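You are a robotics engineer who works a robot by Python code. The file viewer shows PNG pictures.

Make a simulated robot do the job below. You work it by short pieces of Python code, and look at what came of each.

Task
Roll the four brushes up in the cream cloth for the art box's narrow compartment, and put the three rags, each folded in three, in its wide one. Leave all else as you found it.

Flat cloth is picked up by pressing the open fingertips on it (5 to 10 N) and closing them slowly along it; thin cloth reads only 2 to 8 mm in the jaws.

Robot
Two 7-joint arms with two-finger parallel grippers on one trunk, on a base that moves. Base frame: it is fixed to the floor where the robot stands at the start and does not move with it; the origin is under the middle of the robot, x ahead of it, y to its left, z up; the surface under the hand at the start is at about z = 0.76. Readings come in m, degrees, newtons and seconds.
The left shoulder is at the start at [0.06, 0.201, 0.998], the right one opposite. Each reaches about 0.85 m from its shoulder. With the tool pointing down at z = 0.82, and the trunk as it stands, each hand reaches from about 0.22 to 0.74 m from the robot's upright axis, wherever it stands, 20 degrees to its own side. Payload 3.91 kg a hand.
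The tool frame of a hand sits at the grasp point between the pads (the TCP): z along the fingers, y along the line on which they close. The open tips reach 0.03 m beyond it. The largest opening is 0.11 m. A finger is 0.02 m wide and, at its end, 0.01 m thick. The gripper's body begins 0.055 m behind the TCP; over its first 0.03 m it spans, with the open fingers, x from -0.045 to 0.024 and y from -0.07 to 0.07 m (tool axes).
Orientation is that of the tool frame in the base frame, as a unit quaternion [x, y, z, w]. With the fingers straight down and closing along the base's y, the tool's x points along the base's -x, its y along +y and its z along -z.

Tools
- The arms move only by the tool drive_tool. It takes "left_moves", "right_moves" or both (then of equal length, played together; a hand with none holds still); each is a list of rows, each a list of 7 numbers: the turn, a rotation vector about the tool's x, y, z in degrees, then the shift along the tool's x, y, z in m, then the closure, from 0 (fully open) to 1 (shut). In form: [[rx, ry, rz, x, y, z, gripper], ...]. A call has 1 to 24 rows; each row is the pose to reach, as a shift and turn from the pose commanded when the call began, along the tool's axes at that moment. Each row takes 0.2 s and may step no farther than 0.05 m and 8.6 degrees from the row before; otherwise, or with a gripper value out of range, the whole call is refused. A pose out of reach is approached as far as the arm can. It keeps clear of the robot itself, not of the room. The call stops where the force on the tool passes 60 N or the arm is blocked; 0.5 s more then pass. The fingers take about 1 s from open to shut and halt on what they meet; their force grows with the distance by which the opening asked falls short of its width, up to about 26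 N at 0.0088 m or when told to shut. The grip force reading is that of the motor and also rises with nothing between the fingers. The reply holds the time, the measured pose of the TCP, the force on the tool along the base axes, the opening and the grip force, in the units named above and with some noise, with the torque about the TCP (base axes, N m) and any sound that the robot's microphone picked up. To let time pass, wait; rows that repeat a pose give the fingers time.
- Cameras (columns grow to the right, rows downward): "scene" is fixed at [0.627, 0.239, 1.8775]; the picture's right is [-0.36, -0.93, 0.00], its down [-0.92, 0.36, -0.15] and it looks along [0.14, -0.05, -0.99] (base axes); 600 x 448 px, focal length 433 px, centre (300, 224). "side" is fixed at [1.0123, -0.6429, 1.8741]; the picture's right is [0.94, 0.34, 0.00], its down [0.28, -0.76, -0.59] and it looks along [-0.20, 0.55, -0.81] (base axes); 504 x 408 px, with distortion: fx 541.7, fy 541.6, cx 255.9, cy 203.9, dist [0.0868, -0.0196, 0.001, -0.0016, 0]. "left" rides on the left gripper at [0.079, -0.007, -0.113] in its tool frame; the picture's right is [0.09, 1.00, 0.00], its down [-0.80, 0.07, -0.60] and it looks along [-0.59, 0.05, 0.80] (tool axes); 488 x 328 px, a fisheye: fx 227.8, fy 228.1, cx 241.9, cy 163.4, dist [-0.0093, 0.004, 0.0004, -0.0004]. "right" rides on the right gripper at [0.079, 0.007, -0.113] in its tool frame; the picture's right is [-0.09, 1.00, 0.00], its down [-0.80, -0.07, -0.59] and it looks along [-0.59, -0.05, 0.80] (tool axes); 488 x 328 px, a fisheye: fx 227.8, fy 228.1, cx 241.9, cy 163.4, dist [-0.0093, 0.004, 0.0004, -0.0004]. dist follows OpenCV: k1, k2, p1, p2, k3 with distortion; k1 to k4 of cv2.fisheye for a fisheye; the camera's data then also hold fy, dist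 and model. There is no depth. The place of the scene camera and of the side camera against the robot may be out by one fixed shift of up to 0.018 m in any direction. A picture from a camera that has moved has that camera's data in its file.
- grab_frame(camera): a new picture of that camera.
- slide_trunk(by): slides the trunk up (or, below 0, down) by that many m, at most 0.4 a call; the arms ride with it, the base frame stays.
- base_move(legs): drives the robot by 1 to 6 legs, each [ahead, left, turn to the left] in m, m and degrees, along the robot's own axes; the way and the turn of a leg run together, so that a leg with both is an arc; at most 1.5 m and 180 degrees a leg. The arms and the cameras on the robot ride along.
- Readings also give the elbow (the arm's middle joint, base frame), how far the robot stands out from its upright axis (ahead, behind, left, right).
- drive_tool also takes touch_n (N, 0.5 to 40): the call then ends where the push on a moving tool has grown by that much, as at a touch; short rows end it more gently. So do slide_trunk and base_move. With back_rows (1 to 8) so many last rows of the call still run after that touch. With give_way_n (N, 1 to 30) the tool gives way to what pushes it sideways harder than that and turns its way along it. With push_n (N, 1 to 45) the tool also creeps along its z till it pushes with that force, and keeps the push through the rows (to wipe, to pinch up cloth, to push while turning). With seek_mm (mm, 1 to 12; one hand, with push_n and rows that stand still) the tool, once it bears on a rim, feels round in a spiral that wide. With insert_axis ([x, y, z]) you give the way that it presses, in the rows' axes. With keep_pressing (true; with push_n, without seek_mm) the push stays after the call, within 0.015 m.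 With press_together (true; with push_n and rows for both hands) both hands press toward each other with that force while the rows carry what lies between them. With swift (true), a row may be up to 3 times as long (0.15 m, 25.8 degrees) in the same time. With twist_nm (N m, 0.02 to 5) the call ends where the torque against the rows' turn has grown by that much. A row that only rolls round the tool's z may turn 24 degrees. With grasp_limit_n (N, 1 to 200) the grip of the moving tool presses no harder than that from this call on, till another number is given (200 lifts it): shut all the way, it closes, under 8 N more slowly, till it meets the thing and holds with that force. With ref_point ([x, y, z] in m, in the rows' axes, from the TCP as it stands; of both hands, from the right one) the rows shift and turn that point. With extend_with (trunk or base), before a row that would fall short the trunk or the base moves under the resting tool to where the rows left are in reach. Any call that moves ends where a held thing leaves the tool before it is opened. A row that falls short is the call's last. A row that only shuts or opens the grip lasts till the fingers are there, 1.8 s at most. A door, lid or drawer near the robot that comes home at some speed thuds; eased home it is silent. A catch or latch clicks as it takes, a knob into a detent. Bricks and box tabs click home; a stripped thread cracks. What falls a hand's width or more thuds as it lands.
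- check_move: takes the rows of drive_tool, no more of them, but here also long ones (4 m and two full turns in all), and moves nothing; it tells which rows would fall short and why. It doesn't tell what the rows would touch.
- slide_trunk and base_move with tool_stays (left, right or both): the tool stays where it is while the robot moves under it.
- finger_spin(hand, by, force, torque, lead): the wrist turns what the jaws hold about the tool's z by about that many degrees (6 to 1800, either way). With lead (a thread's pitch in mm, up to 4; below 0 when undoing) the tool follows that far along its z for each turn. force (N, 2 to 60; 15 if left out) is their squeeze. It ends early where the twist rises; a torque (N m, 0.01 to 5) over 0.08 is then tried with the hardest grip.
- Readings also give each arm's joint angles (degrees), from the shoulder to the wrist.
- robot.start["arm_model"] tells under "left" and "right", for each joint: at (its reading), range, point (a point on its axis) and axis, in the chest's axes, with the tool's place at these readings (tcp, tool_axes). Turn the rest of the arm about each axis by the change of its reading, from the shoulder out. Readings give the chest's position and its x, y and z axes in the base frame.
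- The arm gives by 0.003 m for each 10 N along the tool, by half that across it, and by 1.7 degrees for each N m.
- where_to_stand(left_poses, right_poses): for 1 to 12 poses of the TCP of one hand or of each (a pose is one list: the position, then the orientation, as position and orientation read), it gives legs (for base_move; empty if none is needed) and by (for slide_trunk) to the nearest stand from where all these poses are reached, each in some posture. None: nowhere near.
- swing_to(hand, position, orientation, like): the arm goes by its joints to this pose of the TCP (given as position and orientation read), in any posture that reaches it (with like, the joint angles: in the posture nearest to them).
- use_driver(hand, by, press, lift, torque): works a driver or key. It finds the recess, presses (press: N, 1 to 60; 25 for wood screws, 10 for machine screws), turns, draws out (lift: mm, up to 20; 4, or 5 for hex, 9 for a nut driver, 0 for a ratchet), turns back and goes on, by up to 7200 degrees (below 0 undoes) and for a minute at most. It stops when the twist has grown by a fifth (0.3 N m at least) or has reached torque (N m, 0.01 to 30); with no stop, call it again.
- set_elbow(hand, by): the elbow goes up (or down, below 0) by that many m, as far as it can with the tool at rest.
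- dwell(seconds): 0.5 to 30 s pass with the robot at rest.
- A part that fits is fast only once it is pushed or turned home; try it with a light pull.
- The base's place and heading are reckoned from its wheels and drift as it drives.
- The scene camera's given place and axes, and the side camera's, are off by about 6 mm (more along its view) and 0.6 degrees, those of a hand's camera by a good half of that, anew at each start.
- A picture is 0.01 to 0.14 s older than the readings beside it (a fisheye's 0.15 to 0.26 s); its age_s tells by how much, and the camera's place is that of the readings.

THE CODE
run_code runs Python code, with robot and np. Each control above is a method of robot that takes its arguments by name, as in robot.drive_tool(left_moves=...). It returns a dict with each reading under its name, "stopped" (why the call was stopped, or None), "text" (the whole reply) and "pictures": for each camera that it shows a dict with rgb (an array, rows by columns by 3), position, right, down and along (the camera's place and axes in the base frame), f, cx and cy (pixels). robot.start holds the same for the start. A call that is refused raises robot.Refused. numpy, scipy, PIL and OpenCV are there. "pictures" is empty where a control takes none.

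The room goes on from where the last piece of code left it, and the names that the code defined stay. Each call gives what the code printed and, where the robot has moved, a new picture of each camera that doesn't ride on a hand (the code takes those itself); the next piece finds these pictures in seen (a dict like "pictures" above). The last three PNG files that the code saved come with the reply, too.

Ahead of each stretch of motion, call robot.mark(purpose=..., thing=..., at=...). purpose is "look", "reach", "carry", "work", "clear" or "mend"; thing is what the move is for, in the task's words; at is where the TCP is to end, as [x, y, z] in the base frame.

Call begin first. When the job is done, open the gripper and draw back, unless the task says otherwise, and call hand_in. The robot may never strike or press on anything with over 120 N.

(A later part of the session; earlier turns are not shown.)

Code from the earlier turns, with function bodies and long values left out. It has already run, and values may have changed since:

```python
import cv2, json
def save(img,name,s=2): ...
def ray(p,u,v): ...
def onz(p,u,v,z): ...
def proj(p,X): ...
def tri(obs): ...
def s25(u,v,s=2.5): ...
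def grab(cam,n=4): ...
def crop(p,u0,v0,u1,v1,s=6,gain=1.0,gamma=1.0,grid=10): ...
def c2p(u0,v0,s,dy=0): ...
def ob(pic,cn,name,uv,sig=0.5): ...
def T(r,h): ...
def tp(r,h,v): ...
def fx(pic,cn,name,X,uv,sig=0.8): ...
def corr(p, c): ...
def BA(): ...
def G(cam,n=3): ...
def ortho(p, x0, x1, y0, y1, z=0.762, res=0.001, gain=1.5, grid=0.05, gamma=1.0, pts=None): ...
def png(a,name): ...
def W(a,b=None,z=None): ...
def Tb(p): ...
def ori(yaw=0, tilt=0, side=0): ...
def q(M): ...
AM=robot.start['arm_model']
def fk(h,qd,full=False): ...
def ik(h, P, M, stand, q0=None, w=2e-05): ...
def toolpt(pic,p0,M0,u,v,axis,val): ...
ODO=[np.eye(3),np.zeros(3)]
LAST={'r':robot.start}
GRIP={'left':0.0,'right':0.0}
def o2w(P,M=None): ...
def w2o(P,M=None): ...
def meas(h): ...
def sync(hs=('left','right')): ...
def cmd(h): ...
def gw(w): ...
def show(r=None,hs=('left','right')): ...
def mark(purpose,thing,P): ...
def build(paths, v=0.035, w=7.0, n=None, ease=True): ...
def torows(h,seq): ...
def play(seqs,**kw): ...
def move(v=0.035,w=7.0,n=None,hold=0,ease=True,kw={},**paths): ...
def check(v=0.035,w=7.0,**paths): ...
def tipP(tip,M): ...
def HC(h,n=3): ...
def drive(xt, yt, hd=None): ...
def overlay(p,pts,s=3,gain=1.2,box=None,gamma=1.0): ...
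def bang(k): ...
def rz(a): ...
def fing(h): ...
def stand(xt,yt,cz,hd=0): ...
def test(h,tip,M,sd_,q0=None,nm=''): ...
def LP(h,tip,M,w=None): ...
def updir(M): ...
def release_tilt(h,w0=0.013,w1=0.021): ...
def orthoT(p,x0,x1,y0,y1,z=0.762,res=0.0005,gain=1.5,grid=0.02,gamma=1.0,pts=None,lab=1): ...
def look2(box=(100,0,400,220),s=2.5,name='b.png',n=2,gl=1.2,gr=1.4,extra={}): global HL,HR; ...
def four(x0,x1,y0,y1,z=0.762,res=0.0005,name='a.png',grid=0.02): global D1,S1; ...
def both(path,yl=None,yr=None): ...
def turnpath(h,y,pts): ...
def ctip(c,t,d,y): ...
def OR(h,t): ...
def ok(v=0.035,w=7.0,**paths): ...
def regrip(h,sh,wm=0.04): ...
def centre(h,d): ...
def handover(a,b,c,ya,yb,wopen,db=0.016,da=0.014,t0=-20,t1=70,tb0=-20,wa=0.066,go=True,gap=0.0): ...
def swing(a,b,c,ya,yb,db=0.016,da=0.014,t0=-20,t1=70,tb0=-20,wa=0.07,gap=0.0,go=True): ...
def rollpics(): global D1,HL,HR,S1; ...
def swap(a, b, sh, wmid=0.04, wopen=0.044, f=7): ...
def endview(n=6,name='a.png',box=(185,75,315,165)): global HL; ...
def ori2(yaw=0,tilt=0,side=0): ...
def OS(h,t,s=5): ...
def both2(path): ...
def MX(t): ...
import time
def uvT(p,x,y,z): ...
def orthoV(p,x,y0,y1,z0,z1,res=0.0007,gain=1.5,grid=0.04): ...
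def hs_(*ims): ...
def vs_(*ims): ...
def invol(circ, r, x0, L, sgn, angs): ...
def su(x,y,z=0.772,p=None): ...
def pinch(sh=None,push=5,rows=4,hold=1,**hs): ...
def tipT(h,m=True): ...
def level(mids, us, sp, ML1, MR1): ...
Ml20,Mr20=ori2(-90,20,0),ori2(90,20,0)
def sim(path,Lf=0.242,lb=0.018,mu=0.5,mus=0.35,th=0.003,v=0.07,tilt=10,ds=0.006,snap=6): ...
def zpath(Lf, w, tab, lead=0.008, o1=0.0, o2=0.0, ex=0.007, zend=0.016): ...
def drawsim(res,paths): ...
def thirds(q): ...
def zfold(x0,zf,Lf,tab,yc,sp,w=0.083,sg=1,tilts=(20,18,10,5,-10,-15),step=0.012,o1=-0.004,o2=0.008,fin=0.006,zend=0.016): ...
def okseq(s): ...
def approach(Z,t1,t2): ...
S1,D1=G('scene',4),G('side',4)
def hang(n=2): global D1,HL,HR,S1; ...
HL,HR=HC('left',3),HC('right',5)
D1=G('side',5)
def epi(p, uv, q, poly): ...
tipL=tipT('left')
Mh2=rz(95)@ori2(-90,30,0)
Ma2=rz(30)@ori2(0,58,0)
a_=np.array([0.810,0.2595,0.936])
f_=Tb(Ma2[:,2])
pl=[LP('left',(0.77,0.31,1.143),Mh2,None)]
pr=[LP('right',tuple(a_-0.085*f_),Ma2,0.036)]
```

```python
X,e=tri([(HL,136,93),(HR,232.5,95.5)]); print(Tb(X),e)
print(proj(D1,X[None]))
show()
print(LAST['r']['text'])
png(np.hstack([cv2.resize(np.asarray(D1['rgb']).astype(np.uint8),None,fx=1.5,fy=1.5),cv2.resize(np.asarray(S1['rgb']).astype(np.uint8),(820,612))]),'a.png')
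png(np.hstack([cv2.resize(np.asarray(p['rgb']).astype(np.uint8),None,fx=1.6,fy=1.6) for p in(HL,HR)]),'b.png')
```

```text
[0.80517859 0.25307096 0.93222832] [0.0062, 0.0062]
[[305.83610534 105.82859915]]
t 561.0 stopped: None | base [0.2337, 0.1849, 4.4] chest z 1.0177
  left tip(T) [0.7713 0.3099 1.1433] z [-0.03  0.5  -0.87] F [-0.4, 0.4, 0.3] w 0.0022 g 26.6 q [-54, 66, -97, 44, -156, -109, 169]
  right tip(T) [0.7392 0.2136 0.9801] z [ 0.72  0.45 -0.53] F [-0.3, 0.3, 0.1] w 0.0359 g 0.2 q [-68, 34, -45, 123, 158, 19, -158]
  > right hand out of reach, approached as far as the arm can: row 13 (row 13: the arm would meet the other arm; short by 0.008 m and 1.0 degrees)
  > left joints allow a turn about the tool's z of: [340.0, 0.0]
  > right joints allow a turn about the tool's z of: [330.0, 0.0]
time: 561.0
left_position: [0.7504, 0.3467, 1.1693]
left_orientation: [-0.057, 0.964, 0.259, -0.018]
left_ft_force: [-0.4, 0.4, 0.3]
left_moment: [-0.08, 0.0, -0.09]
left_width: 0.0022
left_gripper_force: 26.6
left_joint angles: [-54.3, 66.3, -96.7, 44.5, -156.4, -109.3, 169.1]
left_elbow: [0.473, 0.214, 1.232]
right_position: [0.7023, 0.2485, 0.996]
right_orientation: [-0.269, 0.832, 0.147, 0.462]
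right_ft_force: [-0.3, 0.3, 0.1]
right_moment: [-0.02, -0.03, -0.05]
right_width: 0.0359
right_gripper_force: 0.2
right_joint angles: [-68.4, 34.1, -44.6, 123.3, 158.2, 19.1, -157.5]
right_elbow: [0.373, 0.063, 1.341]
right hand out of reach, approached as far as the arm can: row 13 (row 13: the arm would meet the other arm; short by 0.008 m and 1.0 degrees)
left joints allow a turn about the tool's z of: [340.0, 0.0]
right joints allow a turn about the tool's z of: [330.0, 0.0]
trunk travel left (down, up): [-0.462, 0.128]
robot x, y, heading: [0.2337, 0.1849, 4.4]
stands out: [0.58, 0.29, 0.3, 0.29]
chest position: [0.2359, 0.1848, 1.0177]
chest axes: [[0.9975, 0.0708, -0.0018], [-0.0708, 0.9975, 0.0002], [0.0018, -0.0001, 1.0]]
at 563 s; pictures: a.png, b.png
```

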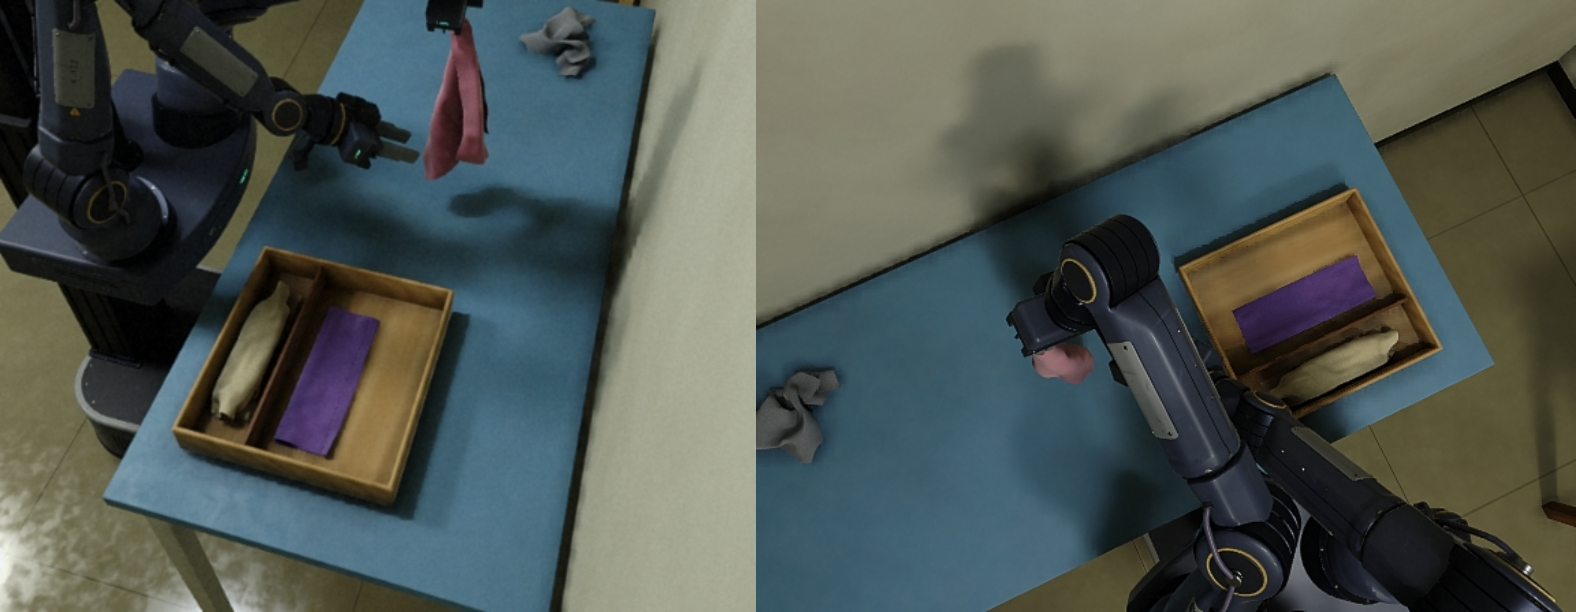

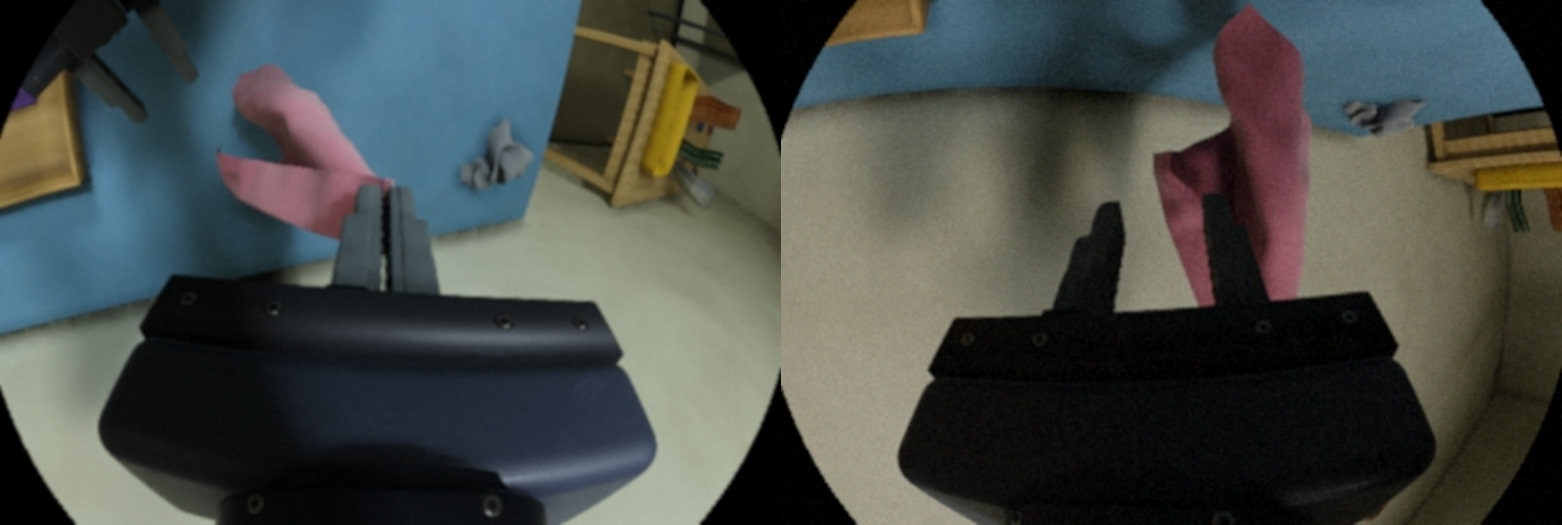

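```python
print(AM['right']['range']); print(AM['left']['range'])
ims=[]
for i in range(4):
    time.sleep(0.35)
    a,b=HC('left',1),HC('right',1)
    ims.append(vs_(crop(a,120,75,170,125,s=7,gain=1.4,gamma=.8,grid=10),crop(b,215,75,265,125,s=7,gain=1.6,gamma=.8,grid=10)))
png(np.hstack(ims),'a.png')
r=LAST['r']; print(r['time'])
cp=o2w(np.array(r['chest position'])); hd=np.degrees(np.arctan2(*(ODO[0]@np.array(r['chest axes'][0]))[[1,0]])); SD=(cp[0],cp[1],hd,cp[2]); print(SD)
qR=np.array(r['right_joint angles']); qL=np.array(r['left_joint angles'])
test('right',tipT('right'),meas('right')[1],SD,qR,'now'); test('left',tipT('left'),meas('left')[1],SD,qL,'now')
for az in(30,40,50):
  for q0 in (qR,[-60,-30,0,100,100,20,-100],[-60,-30,0,100,-22,-19,22],[-40,-40,30,100,-60,-40,22]):
    test('right',(0.815,0.262,0.935),rz(az)@ori2(0,58,0),SD,q0,'az%d'%az)
for q0 in (qR,[-60,-30,0,100,100,20,-100],[-60,-30,0,100,-22,-19,22]):
    test('right',(0.79,-0.22,1.10),Mr20,SD,q0,'lev')
```

```text
[[-129.0, 129.0], [-84.0, 118.0], [-147.0, 147.0], [2.0, 152.0], [-164.0, 164.0], [-115.0, 115.0], [-172.0, 172.0]]
[[-129.0, 129.0], [-84.0, 118.0], [-147.0, 147.0], [2.0, 152.0], [-164.0, 164.0], [-115.0, 115.0], [-172.0, 172.0]]
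561.0
(np.float64(0.2359), np.float64(0.1848), np.float64(4.059899443827915), np.float64(1.0177))
now right [ -68.   35.  -44.  123.  158.   19. -157.] err 0.0 elbow [0.38 0.04 1.34] wrist [0.57 0.11 1.1 ]
now left [ -54.   66.  -97.   44. -156. -109.  169.] err 0.0 elbow [0.49 0.18 1.23] wrist [0.78 0.19 1.35]
az30 right [ -58.   51.  -37.  106.  160.   20. -153.] err 0.0 elbow [0.44 0.1  1.29] wrist [0.64 0.16 1.06]
az30 right [-20.  45.  14. 106.  40. -27. -58.] err 0.0 elbow [ 0.53 -0.04  1.27] wrist [0.64 0.16 1.06]
az30 right [-53.  48. -29. 106.  -7. -18.  11.] err 0.0 elbow [0.46 0.08 1.3 ] wrist [0.64 0.16 1.06]
az30 right [  -7.   49.   31.  106. -134.   34.  106.] err 0.0001 elbow [ 0.56 -0.08  1.24] wrist [0.64 0.16 1.06]
az40 right [ -47.   47.  -28.  105.  140.   22. -148.] err 0.0 elbow [0.47 0.06 1.3 ] wrist [0.66 0.13 1.06]
az40 right [ -5.  47.  27. 105.  36. -20. -72.] err 0.0001 elbow [ 0.55 -0.09  1.24] wrist [0.66 0.13 1.06]
az40 right [-38.  44. -16. 105. -27. -18.  13.] err 0.0 elbow [0.49 0.02 1.29] wrist [0.66 0.13 1.06]
az40 right [   4.   52.   41.  105. -134.   26.   90.] err 0.0001 elbow [ 0.57 -0.12  1.21] wrist [0.66 0.13 1.06]
az50 right [ -46.   49.  -34.  102.  115.   32. -130.] err 0.0 elbow [0.48 0.06 1.29] wrist [0.69 0.11 1.06]
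az50 right [  5.  49.  36. 102.  46. -11. -95.] err 0.0001 elbow [ 0.56 -0.13  1.22] wrist [0.69 0.11 1.06]
az50 right [-21.  43.  -0. 102. -56. -14.  24.] err 0.0 elbow [ 0.52 -0.04  1.28] wrist [0.69 0.11 1.06]
az50 right [-21.  43.   1. 102. -55. -14.  23.] err 0.0 elbow [ 0.52 -0.04  1.28] wrist [0.69 0.11 1.06]
lev right [ -33.   49. -104.   69.   56.   86. -141.] err 0.0 elbow [0.52 0.02 1.27] wrist [ 0.71 -0.22  1.32]
lev right [ -24.   23.  -53.   69.    9.   70. -116.] err 0.0 elbow [ 0.43 -0.09  1.33] wrist [ 0.71 -0.22  1.32]
lev right [-125.  -39.  -90.   69.  -66.   93.  -77.] err 0.0 elbow [ 0.43 -0.29  1.2 ] wrist [ 0.71 -0.22  1.32]
at 563 s; pictures: a.png
```

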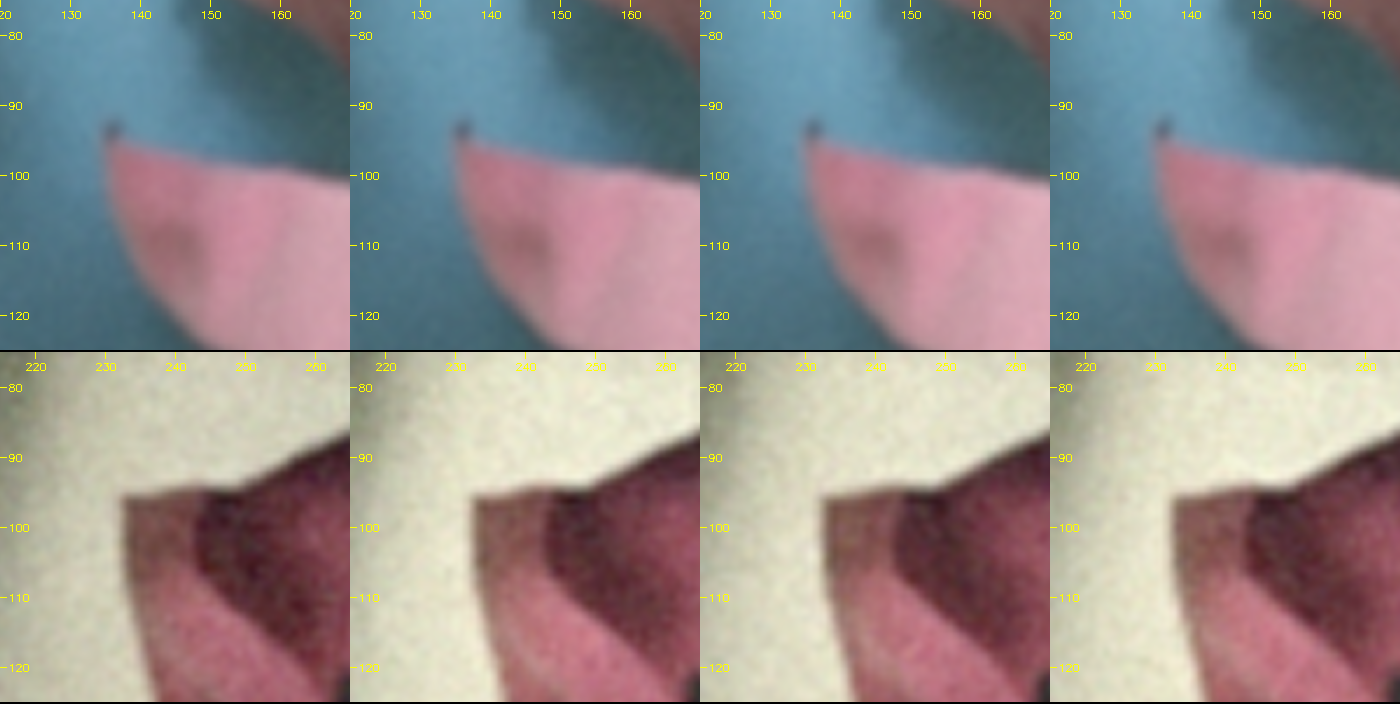

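```python
HL,HR=HC('left',4),HC('right',4); D1=G('side',4)
o,d=ray(HL,136,93); pts={('%.3f'%t):o+t*d for t in np.arange(0.30,0.40,0.01)}
print({k:Tb(v).round(3).tolist() for k,v in pts.items()})
a=overlay(HR,pts,s=8,gain=1.6,gamma=.8,box=(200,60,300,160)); b=overlay(D1,pts,s=10,gain=1.8,gamma=.8,box=(275,60,345,140))
png(hs_(a,b),'a.png')
for ob in ([(HL,136,93),(D1,304,106)],[(HR,232.5,95.5),(D1,304,106)],[(HR,232.5,95.5),(D1,322,108)],[(HR,243,101),(D1,304,106)],[(HR,243,101),(HL,136,93)],[(HR,232.5,95.5),(HL,135,98)]):
    X,e=tri(ob); print([(u,v) for _,u,v in ob],Tb(X).round(4),e)
```

```text
{'0.300': [0.787, 0.254, 0.982], '0.310': [0.79, 0.255, 0.972], '0.320': [0.793, 0.256, 0.963], '0.330': [0.796, 0.257, 0.953], '0.340': [0.799, 0.257, 0.944], '0.350': [0.802, 0.258, 0.934], '0.360': [0.804, 0.259, 0.924], '0.370': [0.807, 0.26, 0.915], '0.380': [0.81, 0.261, 0.905], '0.390': [0.813, 0.262, 0.896], '0.400': [0.816, 0.263, 0.886]}
[(136, 93), (304, 106)] [0.8017 0.258  0.9271] [0.002, 0.002]
[(232.5, 95.5), (304, 106)] [0.8021 0.2457 0.9353] [0.0016, 0.0016]
[(232.5, 95.5), (322, 108)] [0.8434 0.2661 0.9235] [0.0001, 0.0001]
[(243, 101), (304, 106)] [0.8004 0.2522 0.9373] [0.0044, 0.0044]
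[(243, 101), (136, 93)] [0.8003 0.2569 0.9401] [0.0011, 0.0011]
[(232.5, 95.5), (135, 98)] [0.8119 0.2535 0.931 ] [0.0035, 0.0035]
at 563 s; pictures: a.png
```

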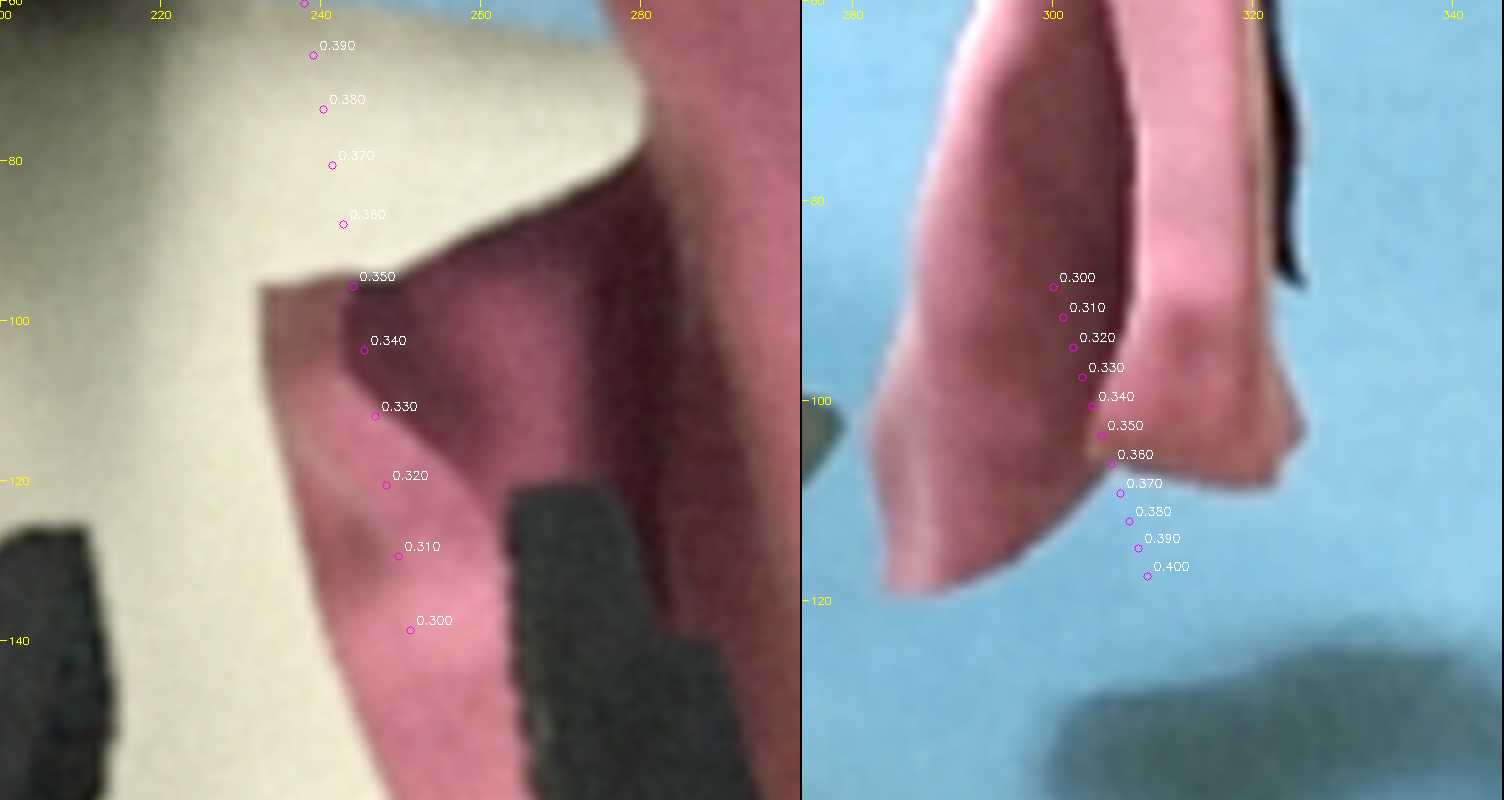

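```python
C,e=tri([(HR,243,97),(HL,136,93)]); print(Tb(C),e)
for az in (35,40,45,50):
    M=rz(az)@ori2(0,58,0)
    Pg=C+M@np.array([-0.008,-0.004,0.016]); Pm=Pg-0.04*M[:,2]
    print(az,Tb(Pg).round(4))
    ok(right=[LP('right',tuple(Tb(Pm)),M,0.036),LP('right',tuple(Tb(Pg)),M,0.034)],v=0.015)
```

```text
[0.8015234  0.25756906 0.93537148] [0.0007, 0.0007]
35 [0.8184 0.2645 0.9337]
9 rows: every row is in reach
40 [0.8177 0.266  0.9337]
9 rows: every row is in reach
45 [0.8169 0.2673 0.9337]
9 rows: every row is in reach
50 [0.816  0.2686 0.9337]
9 rows: every row is in reach
at 563 s; pictures: scene, side
```

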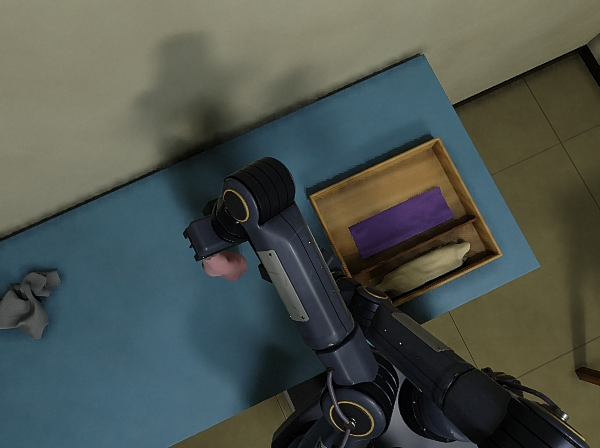

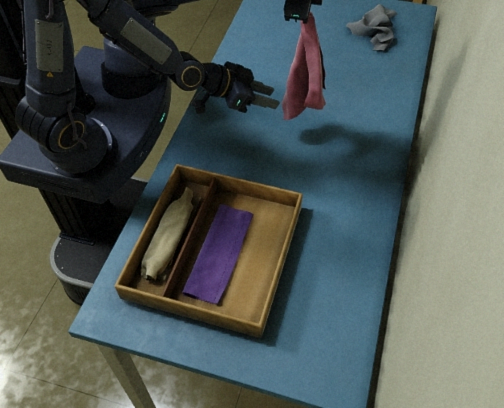

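```python
Ma2=rz(38)@ori2(0,58,0); Pg=C+Ma2@np.array([-0.008,-0.004,0.016]); Pm=Pg-0.035*Ma2[:,2]
mark('reach','pink rag',Pg-0.03*Ma2[:,2])
p=[LP('right',tuple(Tb(Pm)),Ma2,0.036)]
if ok(right=p,v=0.015): move(right=p,v=0.015); show()
hang()
```

```text
6 rows: every row is in reach
t 564.7 stopped: None | base [0.2337, 0.1849, 4.4] chest z 1.0174
  left tip(T) [0.7713 0.3099 1.1434] z [-0.03  0.5  -0.87] F [0.0, 0.4, 0.1] w 0.0022 g 26.1 q [-54, 66, -97, 44, -156, -109, 169]
  right tip(T) [0.7943 0.2477 0.9522] z [ 0.67  0.53 -0.53] F [-0.1, 0.0, -0.2] w 0.0359 g 0.0 q [-52, 42, -33, 111, 142, 22, -148]
  > right joints allow a turn about the tool's z of: [350.0, 0.0]
at 565 s; pictures: scene, side, b.png, a.png
```

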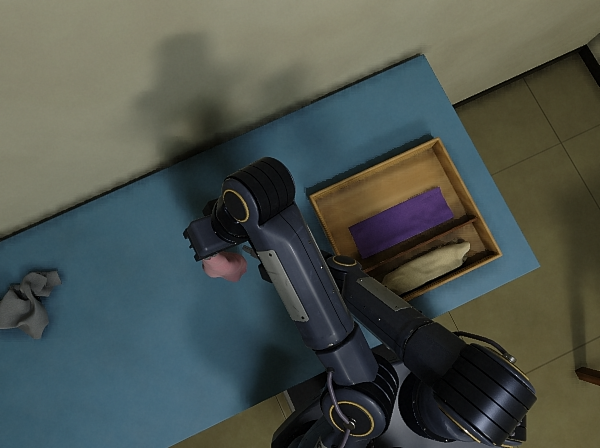

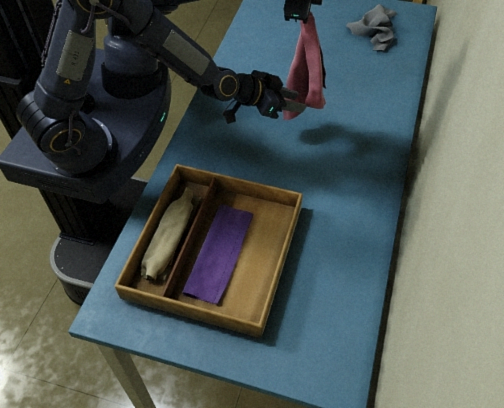

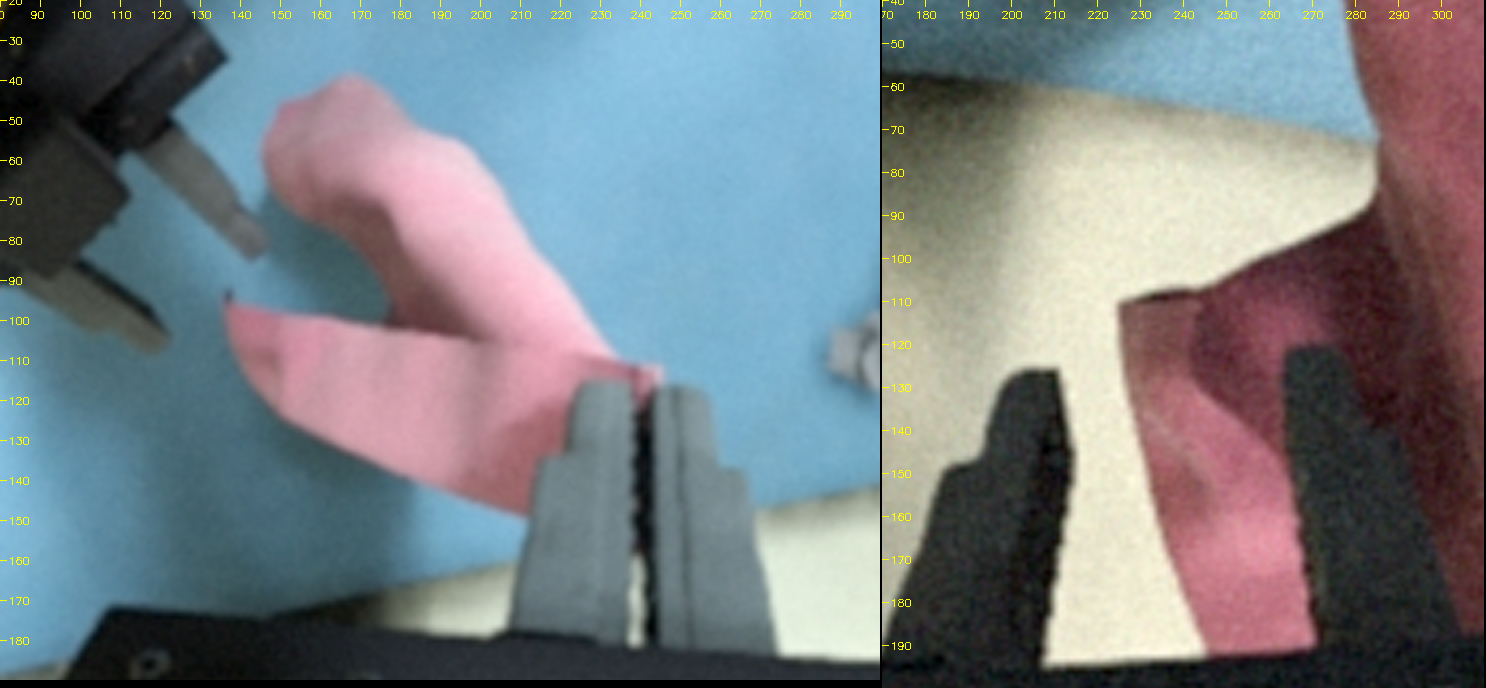

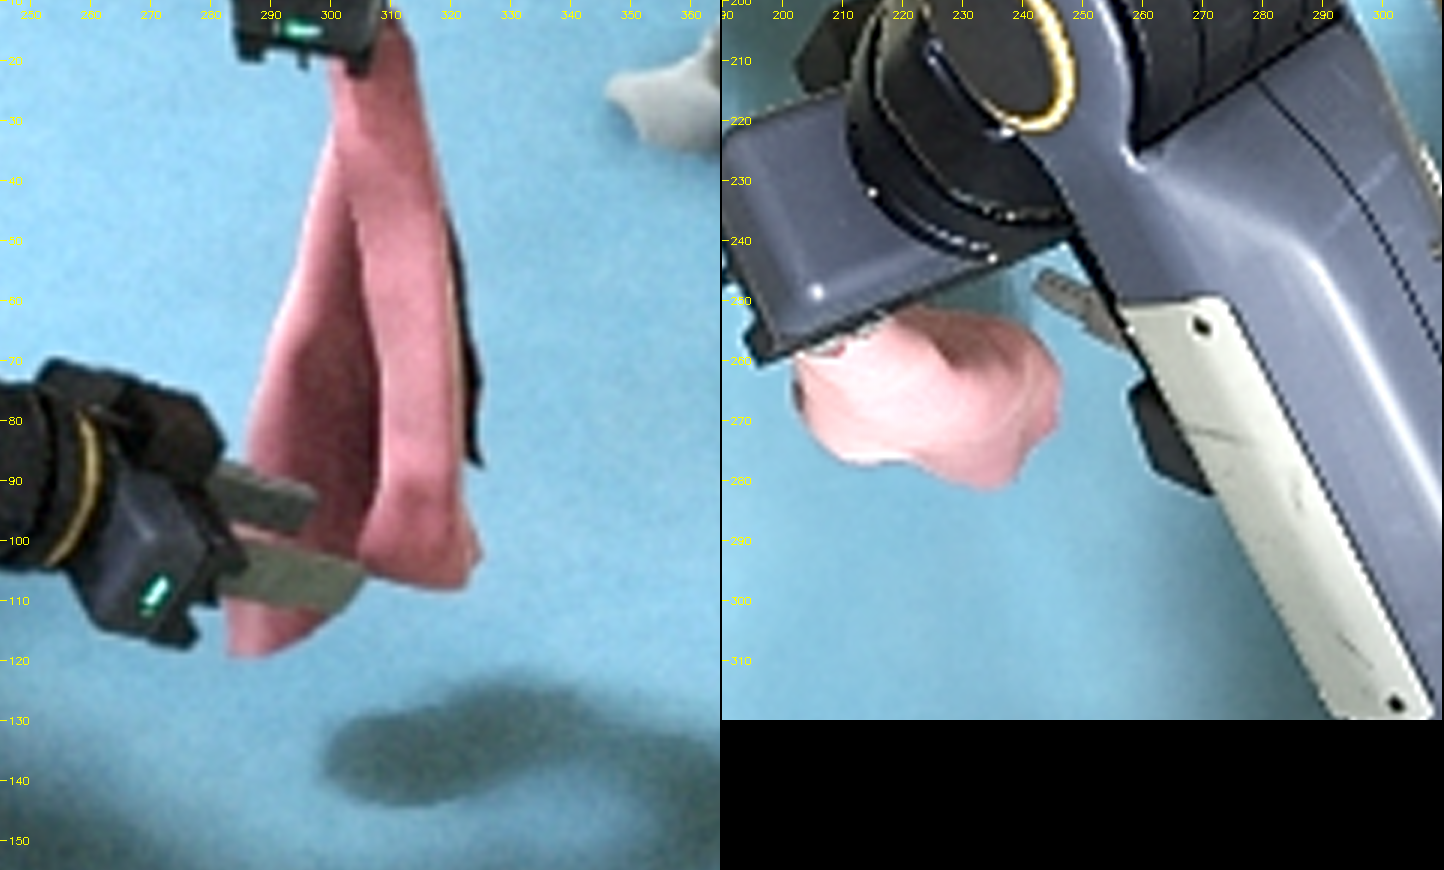

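```python
C2,e=tri([(HR,243.5,108),(HL,137,93)]); print(Tb(C2),e)
P,M=meas('right'); P=P+0.03*M[:,2]; c=M.T@(C2-P); print('in tool',c)
if np.linalg.norm(C2-C)<0.008:
    Pg=C2+Ma2@np.array([-0.009,-0.004,0.016])
    p=[LP('right',tuple(Tb(Pg)),Ma2,0.034)]
    if ok(right=p,v=0.012): move(right=p,v=0.012); show()
    HL,HR=HC('left',2),HC('right',2); D1=G('side',2)
    png(hs_(crop(HL,80,20,300,190,s=4,gain=1.5,gamma=.8,grid=10),crop(HR,170,40,310,200,s=4.3,gain=1.6,gamma=.8,grid=10)),'b.png')
    png(crop(D1,245,10,365,155,s=6,gain=1.8,gamma=.8,grid=10),'a.png')
```

```text
[0.8026679  0.26054279 0.93009225] [0.0003, 0.0003]
in tool [0.01113519 0.00484635 0.02395118]
5 rows: every row is in reach
t 566.4 stopped: None | base [0.2337, 0.1849, 4.4] chest z 1.0177
  left tip(T) [0.7714 0.3099 1.1432] z [-0.03  0.5  -0.87] F [-0.1, 0.7, 0.5] w 0.0022 g 26.3 q [-54, 66, -97, 45, -156, -109, 169]
  right tip(T) [0.82   0.2696 0.9297] z [ 0.67  0.53 -0.53] F [-0.3, -0.1, 0.1] w 0.0359 g 0.1 q [-45, 47, -25, 104, 150, 20, -158]
  > right joints allow a turn about the tool's z of: [350.0, 0.0]
at 566 s; pictures: scene, side, b.png, a.png
```

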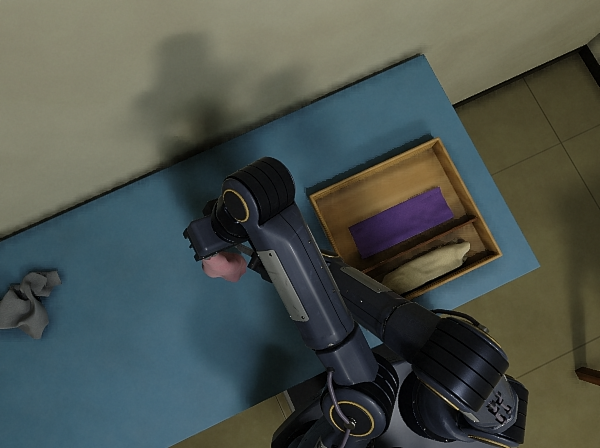

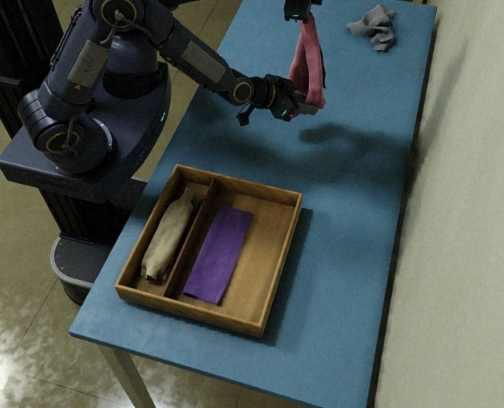

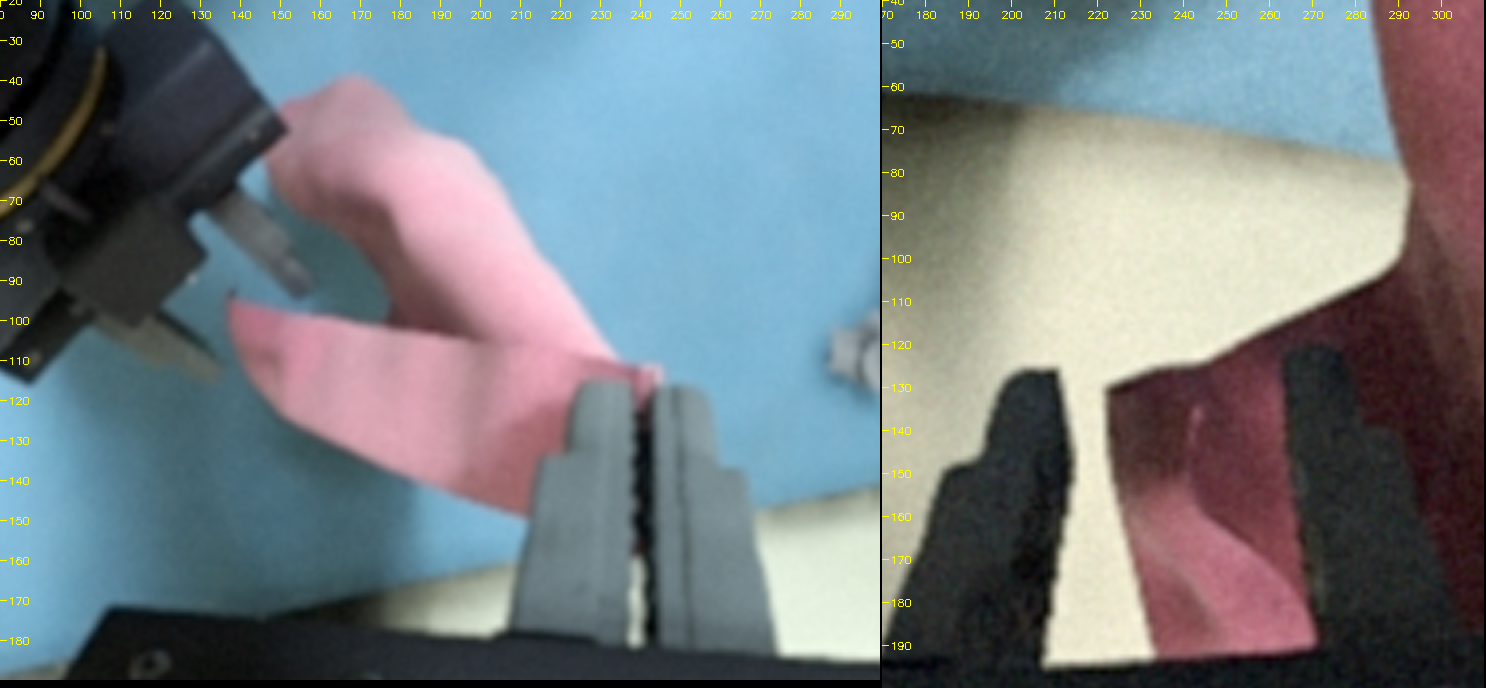

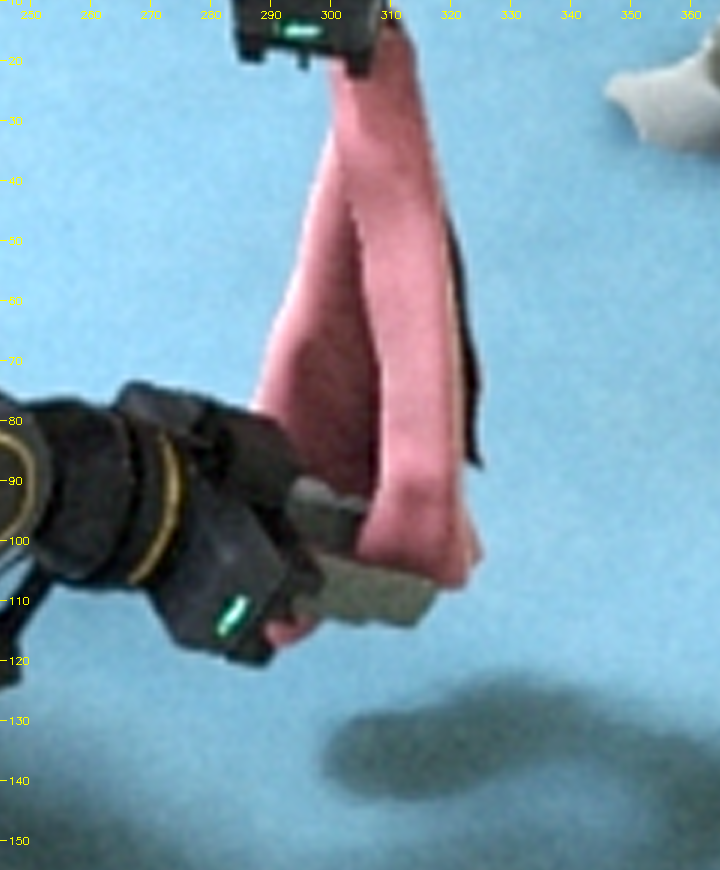

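```python
P,M=meas('right'); P=P+0.03*M[:,2]
for ob in ([(HR,244,134),(HL,137.5,93)],[(HR,222,130),(D1,322,107)]):
    C3,e=tri(ob); print(Tb(C3).round(4),e,'tool',(M.T@(C3-P)).round(4))
# where the edge above the corner runs, from the right picture, if it lies in the flap's plane
png(crop(HR,200,100,290,200,s=9,gain=2.2,gamma=.8,grid=10),'b.png')
```

```text
[0.8027 0.2615 0.93  ] [0.0006, 0.0006] tool [ 0.0096  0.0043 -0.0159]
[0.8426 0.2697 0.9232] [0.0001, 0.0001] tool [-0.004  -0.014   0.0185]
at 566 s; pictures: b.png
```

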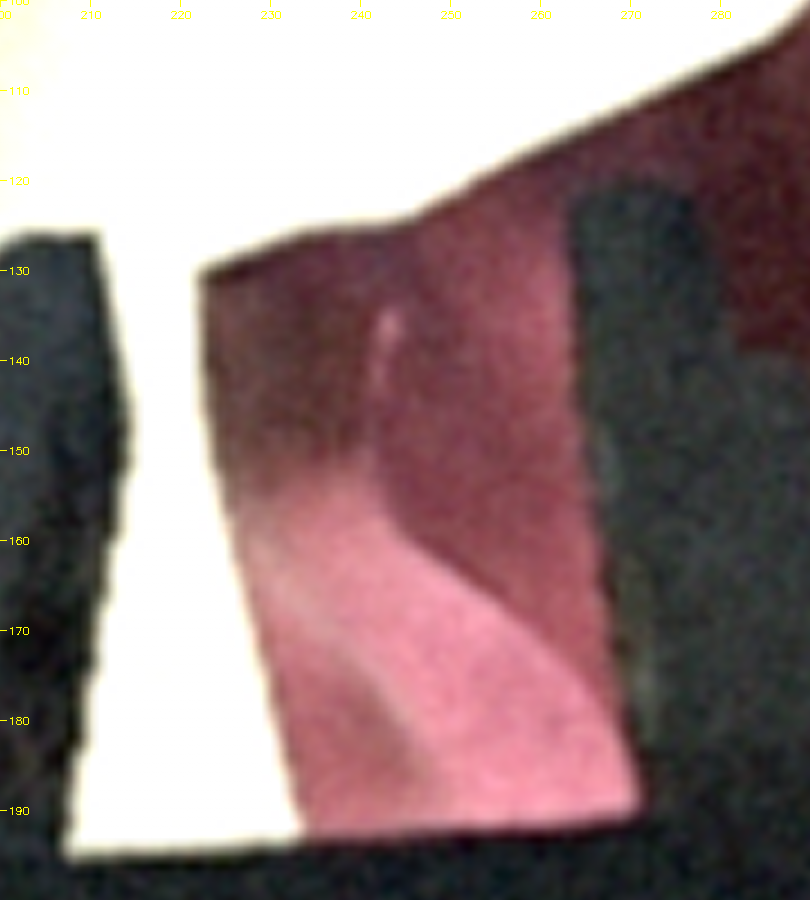

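```python
mark('reach','pink rag',meas('right')[0])
r=move(right=[(None,None,0.0)],n=1,kw=dict(grasp_limit_n=200)); show()
print(GRIP)
mids=[(0.785,0.27,1.05),(0.78,0.225,1.075),(0.775,0.15,1.095),(0.785,0.04,1.10),(0.80,-0.10,1.10)]
pl,pr=level(mids,[.25,.5,.8,1,1],0.232,Ml20,Mr20)
print(np.linalg.norm(tipT('left')-tipT('right')))
ok(left=pl,right=pr,v=0.025,w=6)
HL,HR=HC('left',2),HC('right',2); D1=G('side',2)
png(hs_(crop(HL,80,20,300,190,s=4,gain=1.5,gamma=.8,grid=10),crop(HR,170,40,310,200,s=4.3,gain=1.6,gamma=.8,grid=10)),'b.png')
```

```text
t 567.4 stopped: None | base [0.2337, 0.1849, 4.4] chest z 1.0177
  left tip(T) [0.7714 0.3099 1.1433] z [-0.03  0.5  -0.87] F [0.1, 0.7, 0.5] w 0.0022 g 25.8 q [-54, 66, -97, 45, -156, -109, 169]
  right tip(T) [0.8197 0.2695 0.9292] z [ 0.66  0.53 -0.53] F [0.0, -0.1, -0.3] w 0.0019 g 26.0 q [-45, 47, -24, 104, 150, 20, -158]
  > right joints allow a turn about the tool's z of: [350.0, 0.0]
{'left': 1.0, 'right': 1.0}
0.22317624078598275
25 rows: left hand would fall short: row 19, 20, 21, 22, 23, 24 (row 19: the arm would meet the other arm; short by 0.02 m and 0.0 degrees; another posture of the arm reaches the last pose; with extend_with the robot looks for a place from which the rows are in reach)
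right hand would fall short: row 9, 10, 11, 12, 13, 14, 15, 16, 17, 18, 19, 20, 21, 22, 23, 24 (row 9: joint 7 at its end (1 is at the shoulder); short by 0.024 m and 5.0 degrees; another posture of the arm reaches the last pose; with extend_with the robot looks for a place from which the rows are in reach)
at 568 s; pictures: scene, side, b.png
```

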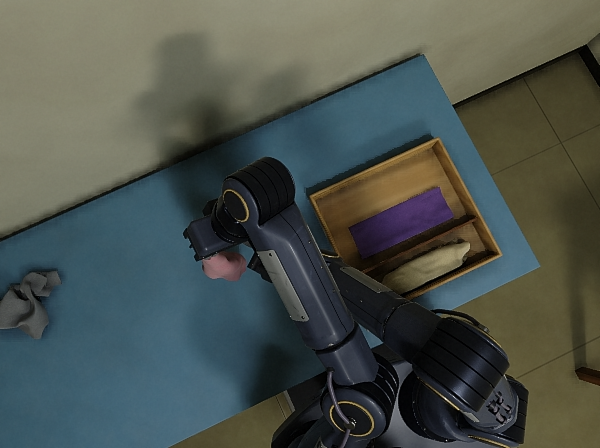

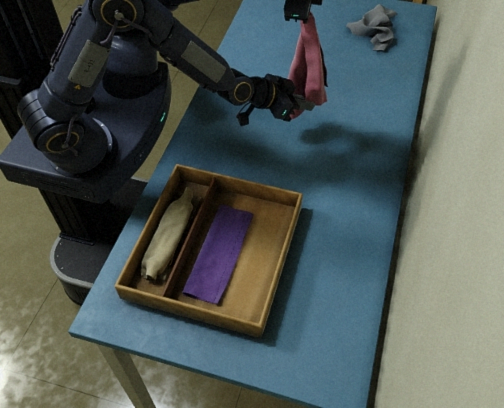

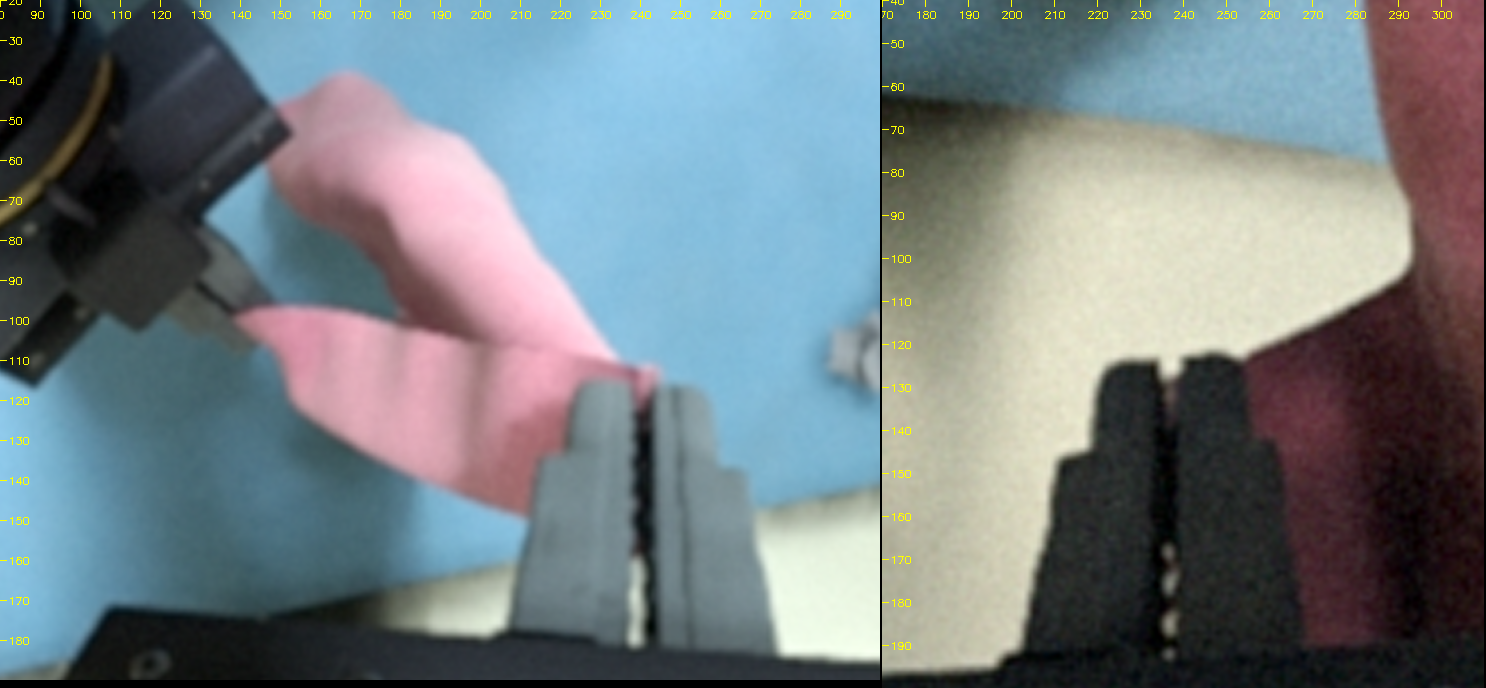

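```python
def level2(mids,us,sp,MLs,MRs):
    pl,pr=level(mids,us,sp,MLs[-1],MRs[-1])
    f=lambda p,Ms:[(a[0]+0.03*a[1][:,2]-0.03*M[:,2],M,None) for a,M in zip(p,Ms)]
    return f(pl,MLs),f(pr,MRs)
def ikpath(s,h,q0,every=2):
    q=np.array(q0,float)
    for i,(P,M,g) in enumerate(s[h]):
        q,e,el=ik(h,P,M,SD,q)
        if i%every==0 or i==len(s[h])-1: print(h,i,q.round(0).astype(int).tolist(),round(e,4),Tb(el).round(2))
MLs=[rz(68)@ori2(-90,28,0),rz(42)@ori2(-90,25,0),rz(15)@ori2(-90,22,0),Ml20,Ml20]
MRs=[rz(58)@ori2(0,52,0),rz(70)@ori2(0,42,0),ori2(82,16,22),ori2(90,20,5),Mr20]
mids=[(0.785,0.26,1.05),(0.78,0.215,1.075),(0.775,0.14,1.095),(0.785,0.04,1.10),(0.80,-0.10,1.10)]
pl,pr=level2(mids,[.25,.5,.8,1,1],0.232,MLs,MRs)
print([Tb(m[:,2]).round(2) for m in MRs])
print(ok(left=pl,right=pr,v=0.025,w=6))
s=build(dict(left=pl,right=pr),0.025,6); ikpath(s,'right',LAST['r']['right_joint angles'])
print([round(float(np.linalg.norm((a[0]+.03*a[1][:,2])-(b[0]+.03*b[1][:,2]))),3) for a,b in zip(s['left'],s['right'])])
```

```text
[array([ 0.42,  0.67, -0.62]), array([ 0.23,  0.63, -0.74]), array([ 0.26,  0.37, -0.89]), array([ 0.34,  0.09, -0.94]), array([ 0.34, -0.  , -0.94])]
25 rows: every row is in reach
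True
right 0 [-41, 46, -21, 104, 145, 19, -157] 0.0 [0.49 0.04 1.29]
right 2 [-17, 40, 4, 104, 111, 8, -145] 0.0 [ 0.51 -0.06  1.28]
right 4 [-26, 37, -15, 100, 71, 26, -107] 0.0 [ 0.49 -0.04  1.3 ]
right 6 [-29, 35, -23, 96, 56, 38, -96] 0.0 [ 0.47 -0.04  1.31]
right 8 [-30, 33, -28, 91, 46, 50, -91] 0.0 [ 0.47 -0.05  1.32]
right 10 [-32, 30, -33, 87, 36, 57, -89] 0.0 [ 0.45 -0.05  1.32]
right 12 [-35, 26, -37, 84, 25, 62, -90] 0.0 [ 0.43 -0.06  1.33]
right 14 [-37, 23, -40, 82, 16, 65, -92] 0.0 [ 0.41 -0.07  1.34]
right 16 [-39, 21, -43, 79, 7, 67, -94] 0.0 [ 0.4  -0.07  1.34]
right 18 [-38, 20, -46, 78, 1, 67, -97] 0.0 [ 0.39 -0.08  1.34]
right 20 [-33, 20, -46, 75, 2, 68, -103] 0.0 [ 0.4  -0.08  1.34]
right 22 [-26, 21, -47, 71, 4, 69, -109] 0.0 [ 0.42 -0.09  1.33]
right 24 [-20, 23, -46, 67, 6, 71, -114] 0.0 [ 0.43 -0.1   1.33]
[0.223, 0.223, 0.223, 0.223, 0.223, 0.223, 0.223, 0.222, 0.223, 0.225, 0.225, 0.225, 0.225, 0.227, 0.23, 0.23, 0.23, 0.231, 0.232, 0.233, 0.234, 0.234, 0.233, 0.233, 0.232]
at 568 s; pictures: scene, side
```

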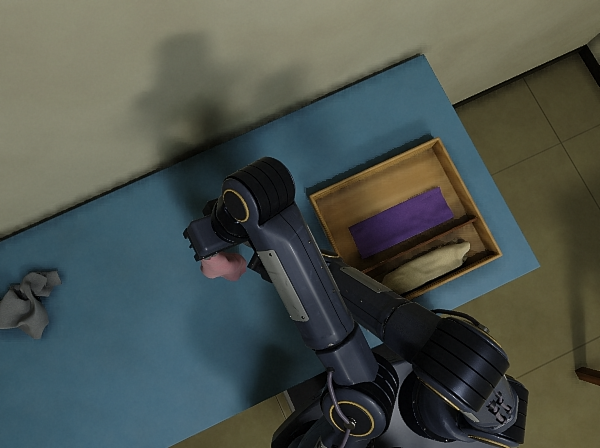

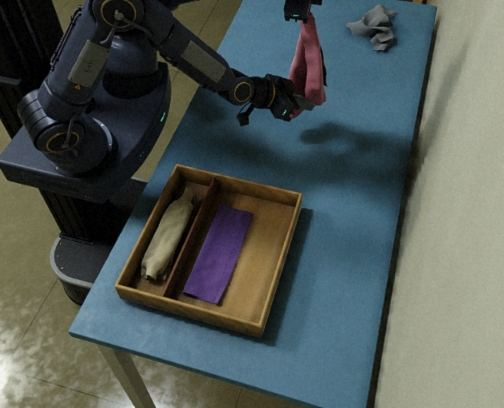

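```python
pl,pr=level2(mids,[.25,.5,.8,1,1],0.221,MLs,MRs)
mark('carry','pink rag',pl[-1][0])
if ok(left=pl,right=pr,v=0.025,w=6):
    move(left=pl,right=pr,v=0.025,w=6); show()
time.sleep(2.3)
HL,HR=HC('left',2),HC('right',2); D1=G('side',2); S1=G('scene',2)
png(np.hstack([crop(p,90,0,400,230,s=2.6,gain=1.4,gamma=.8,grid=20) for p in(HL,HR)]),'b.png')
png(crop(D1,170,60,350,320,s=3.5,gain=1.7,gamma=.8,grid=20),'a.png')
```

```text
25 rows: every row is in reach
!! off target left [-0.0084 -0.0016 -0.0006] 2.1
t 575.2 stopped: None | base [0.2337, 0.1849, 4.4] chest z 1.0176
  left tip(T) [0.7914 0.0092 1.0994] z [ 0.34 -0.01 -0.94] F [0.5, 0.7, 0.2] w 0.0022 g 25.5 q [-65, 72, -82, 36, -133, -91, 111]
  right tip(T) [ 0.8012 -0.2103  1.0994] z [ 0.34  0.   -0.94] F [0.4, -0.1, -0.3] w 0.0019 g 25.7 q [-19, 22, -41, 67, 2, 71, -111]
  > left joints allow a turn about the tool's z of: [290.0, -60.0]
  > right joints allow a turn about the tool's z of: [250.0, -60.0]
at 576 s; pictures: scene, side, b.png, a.png
```

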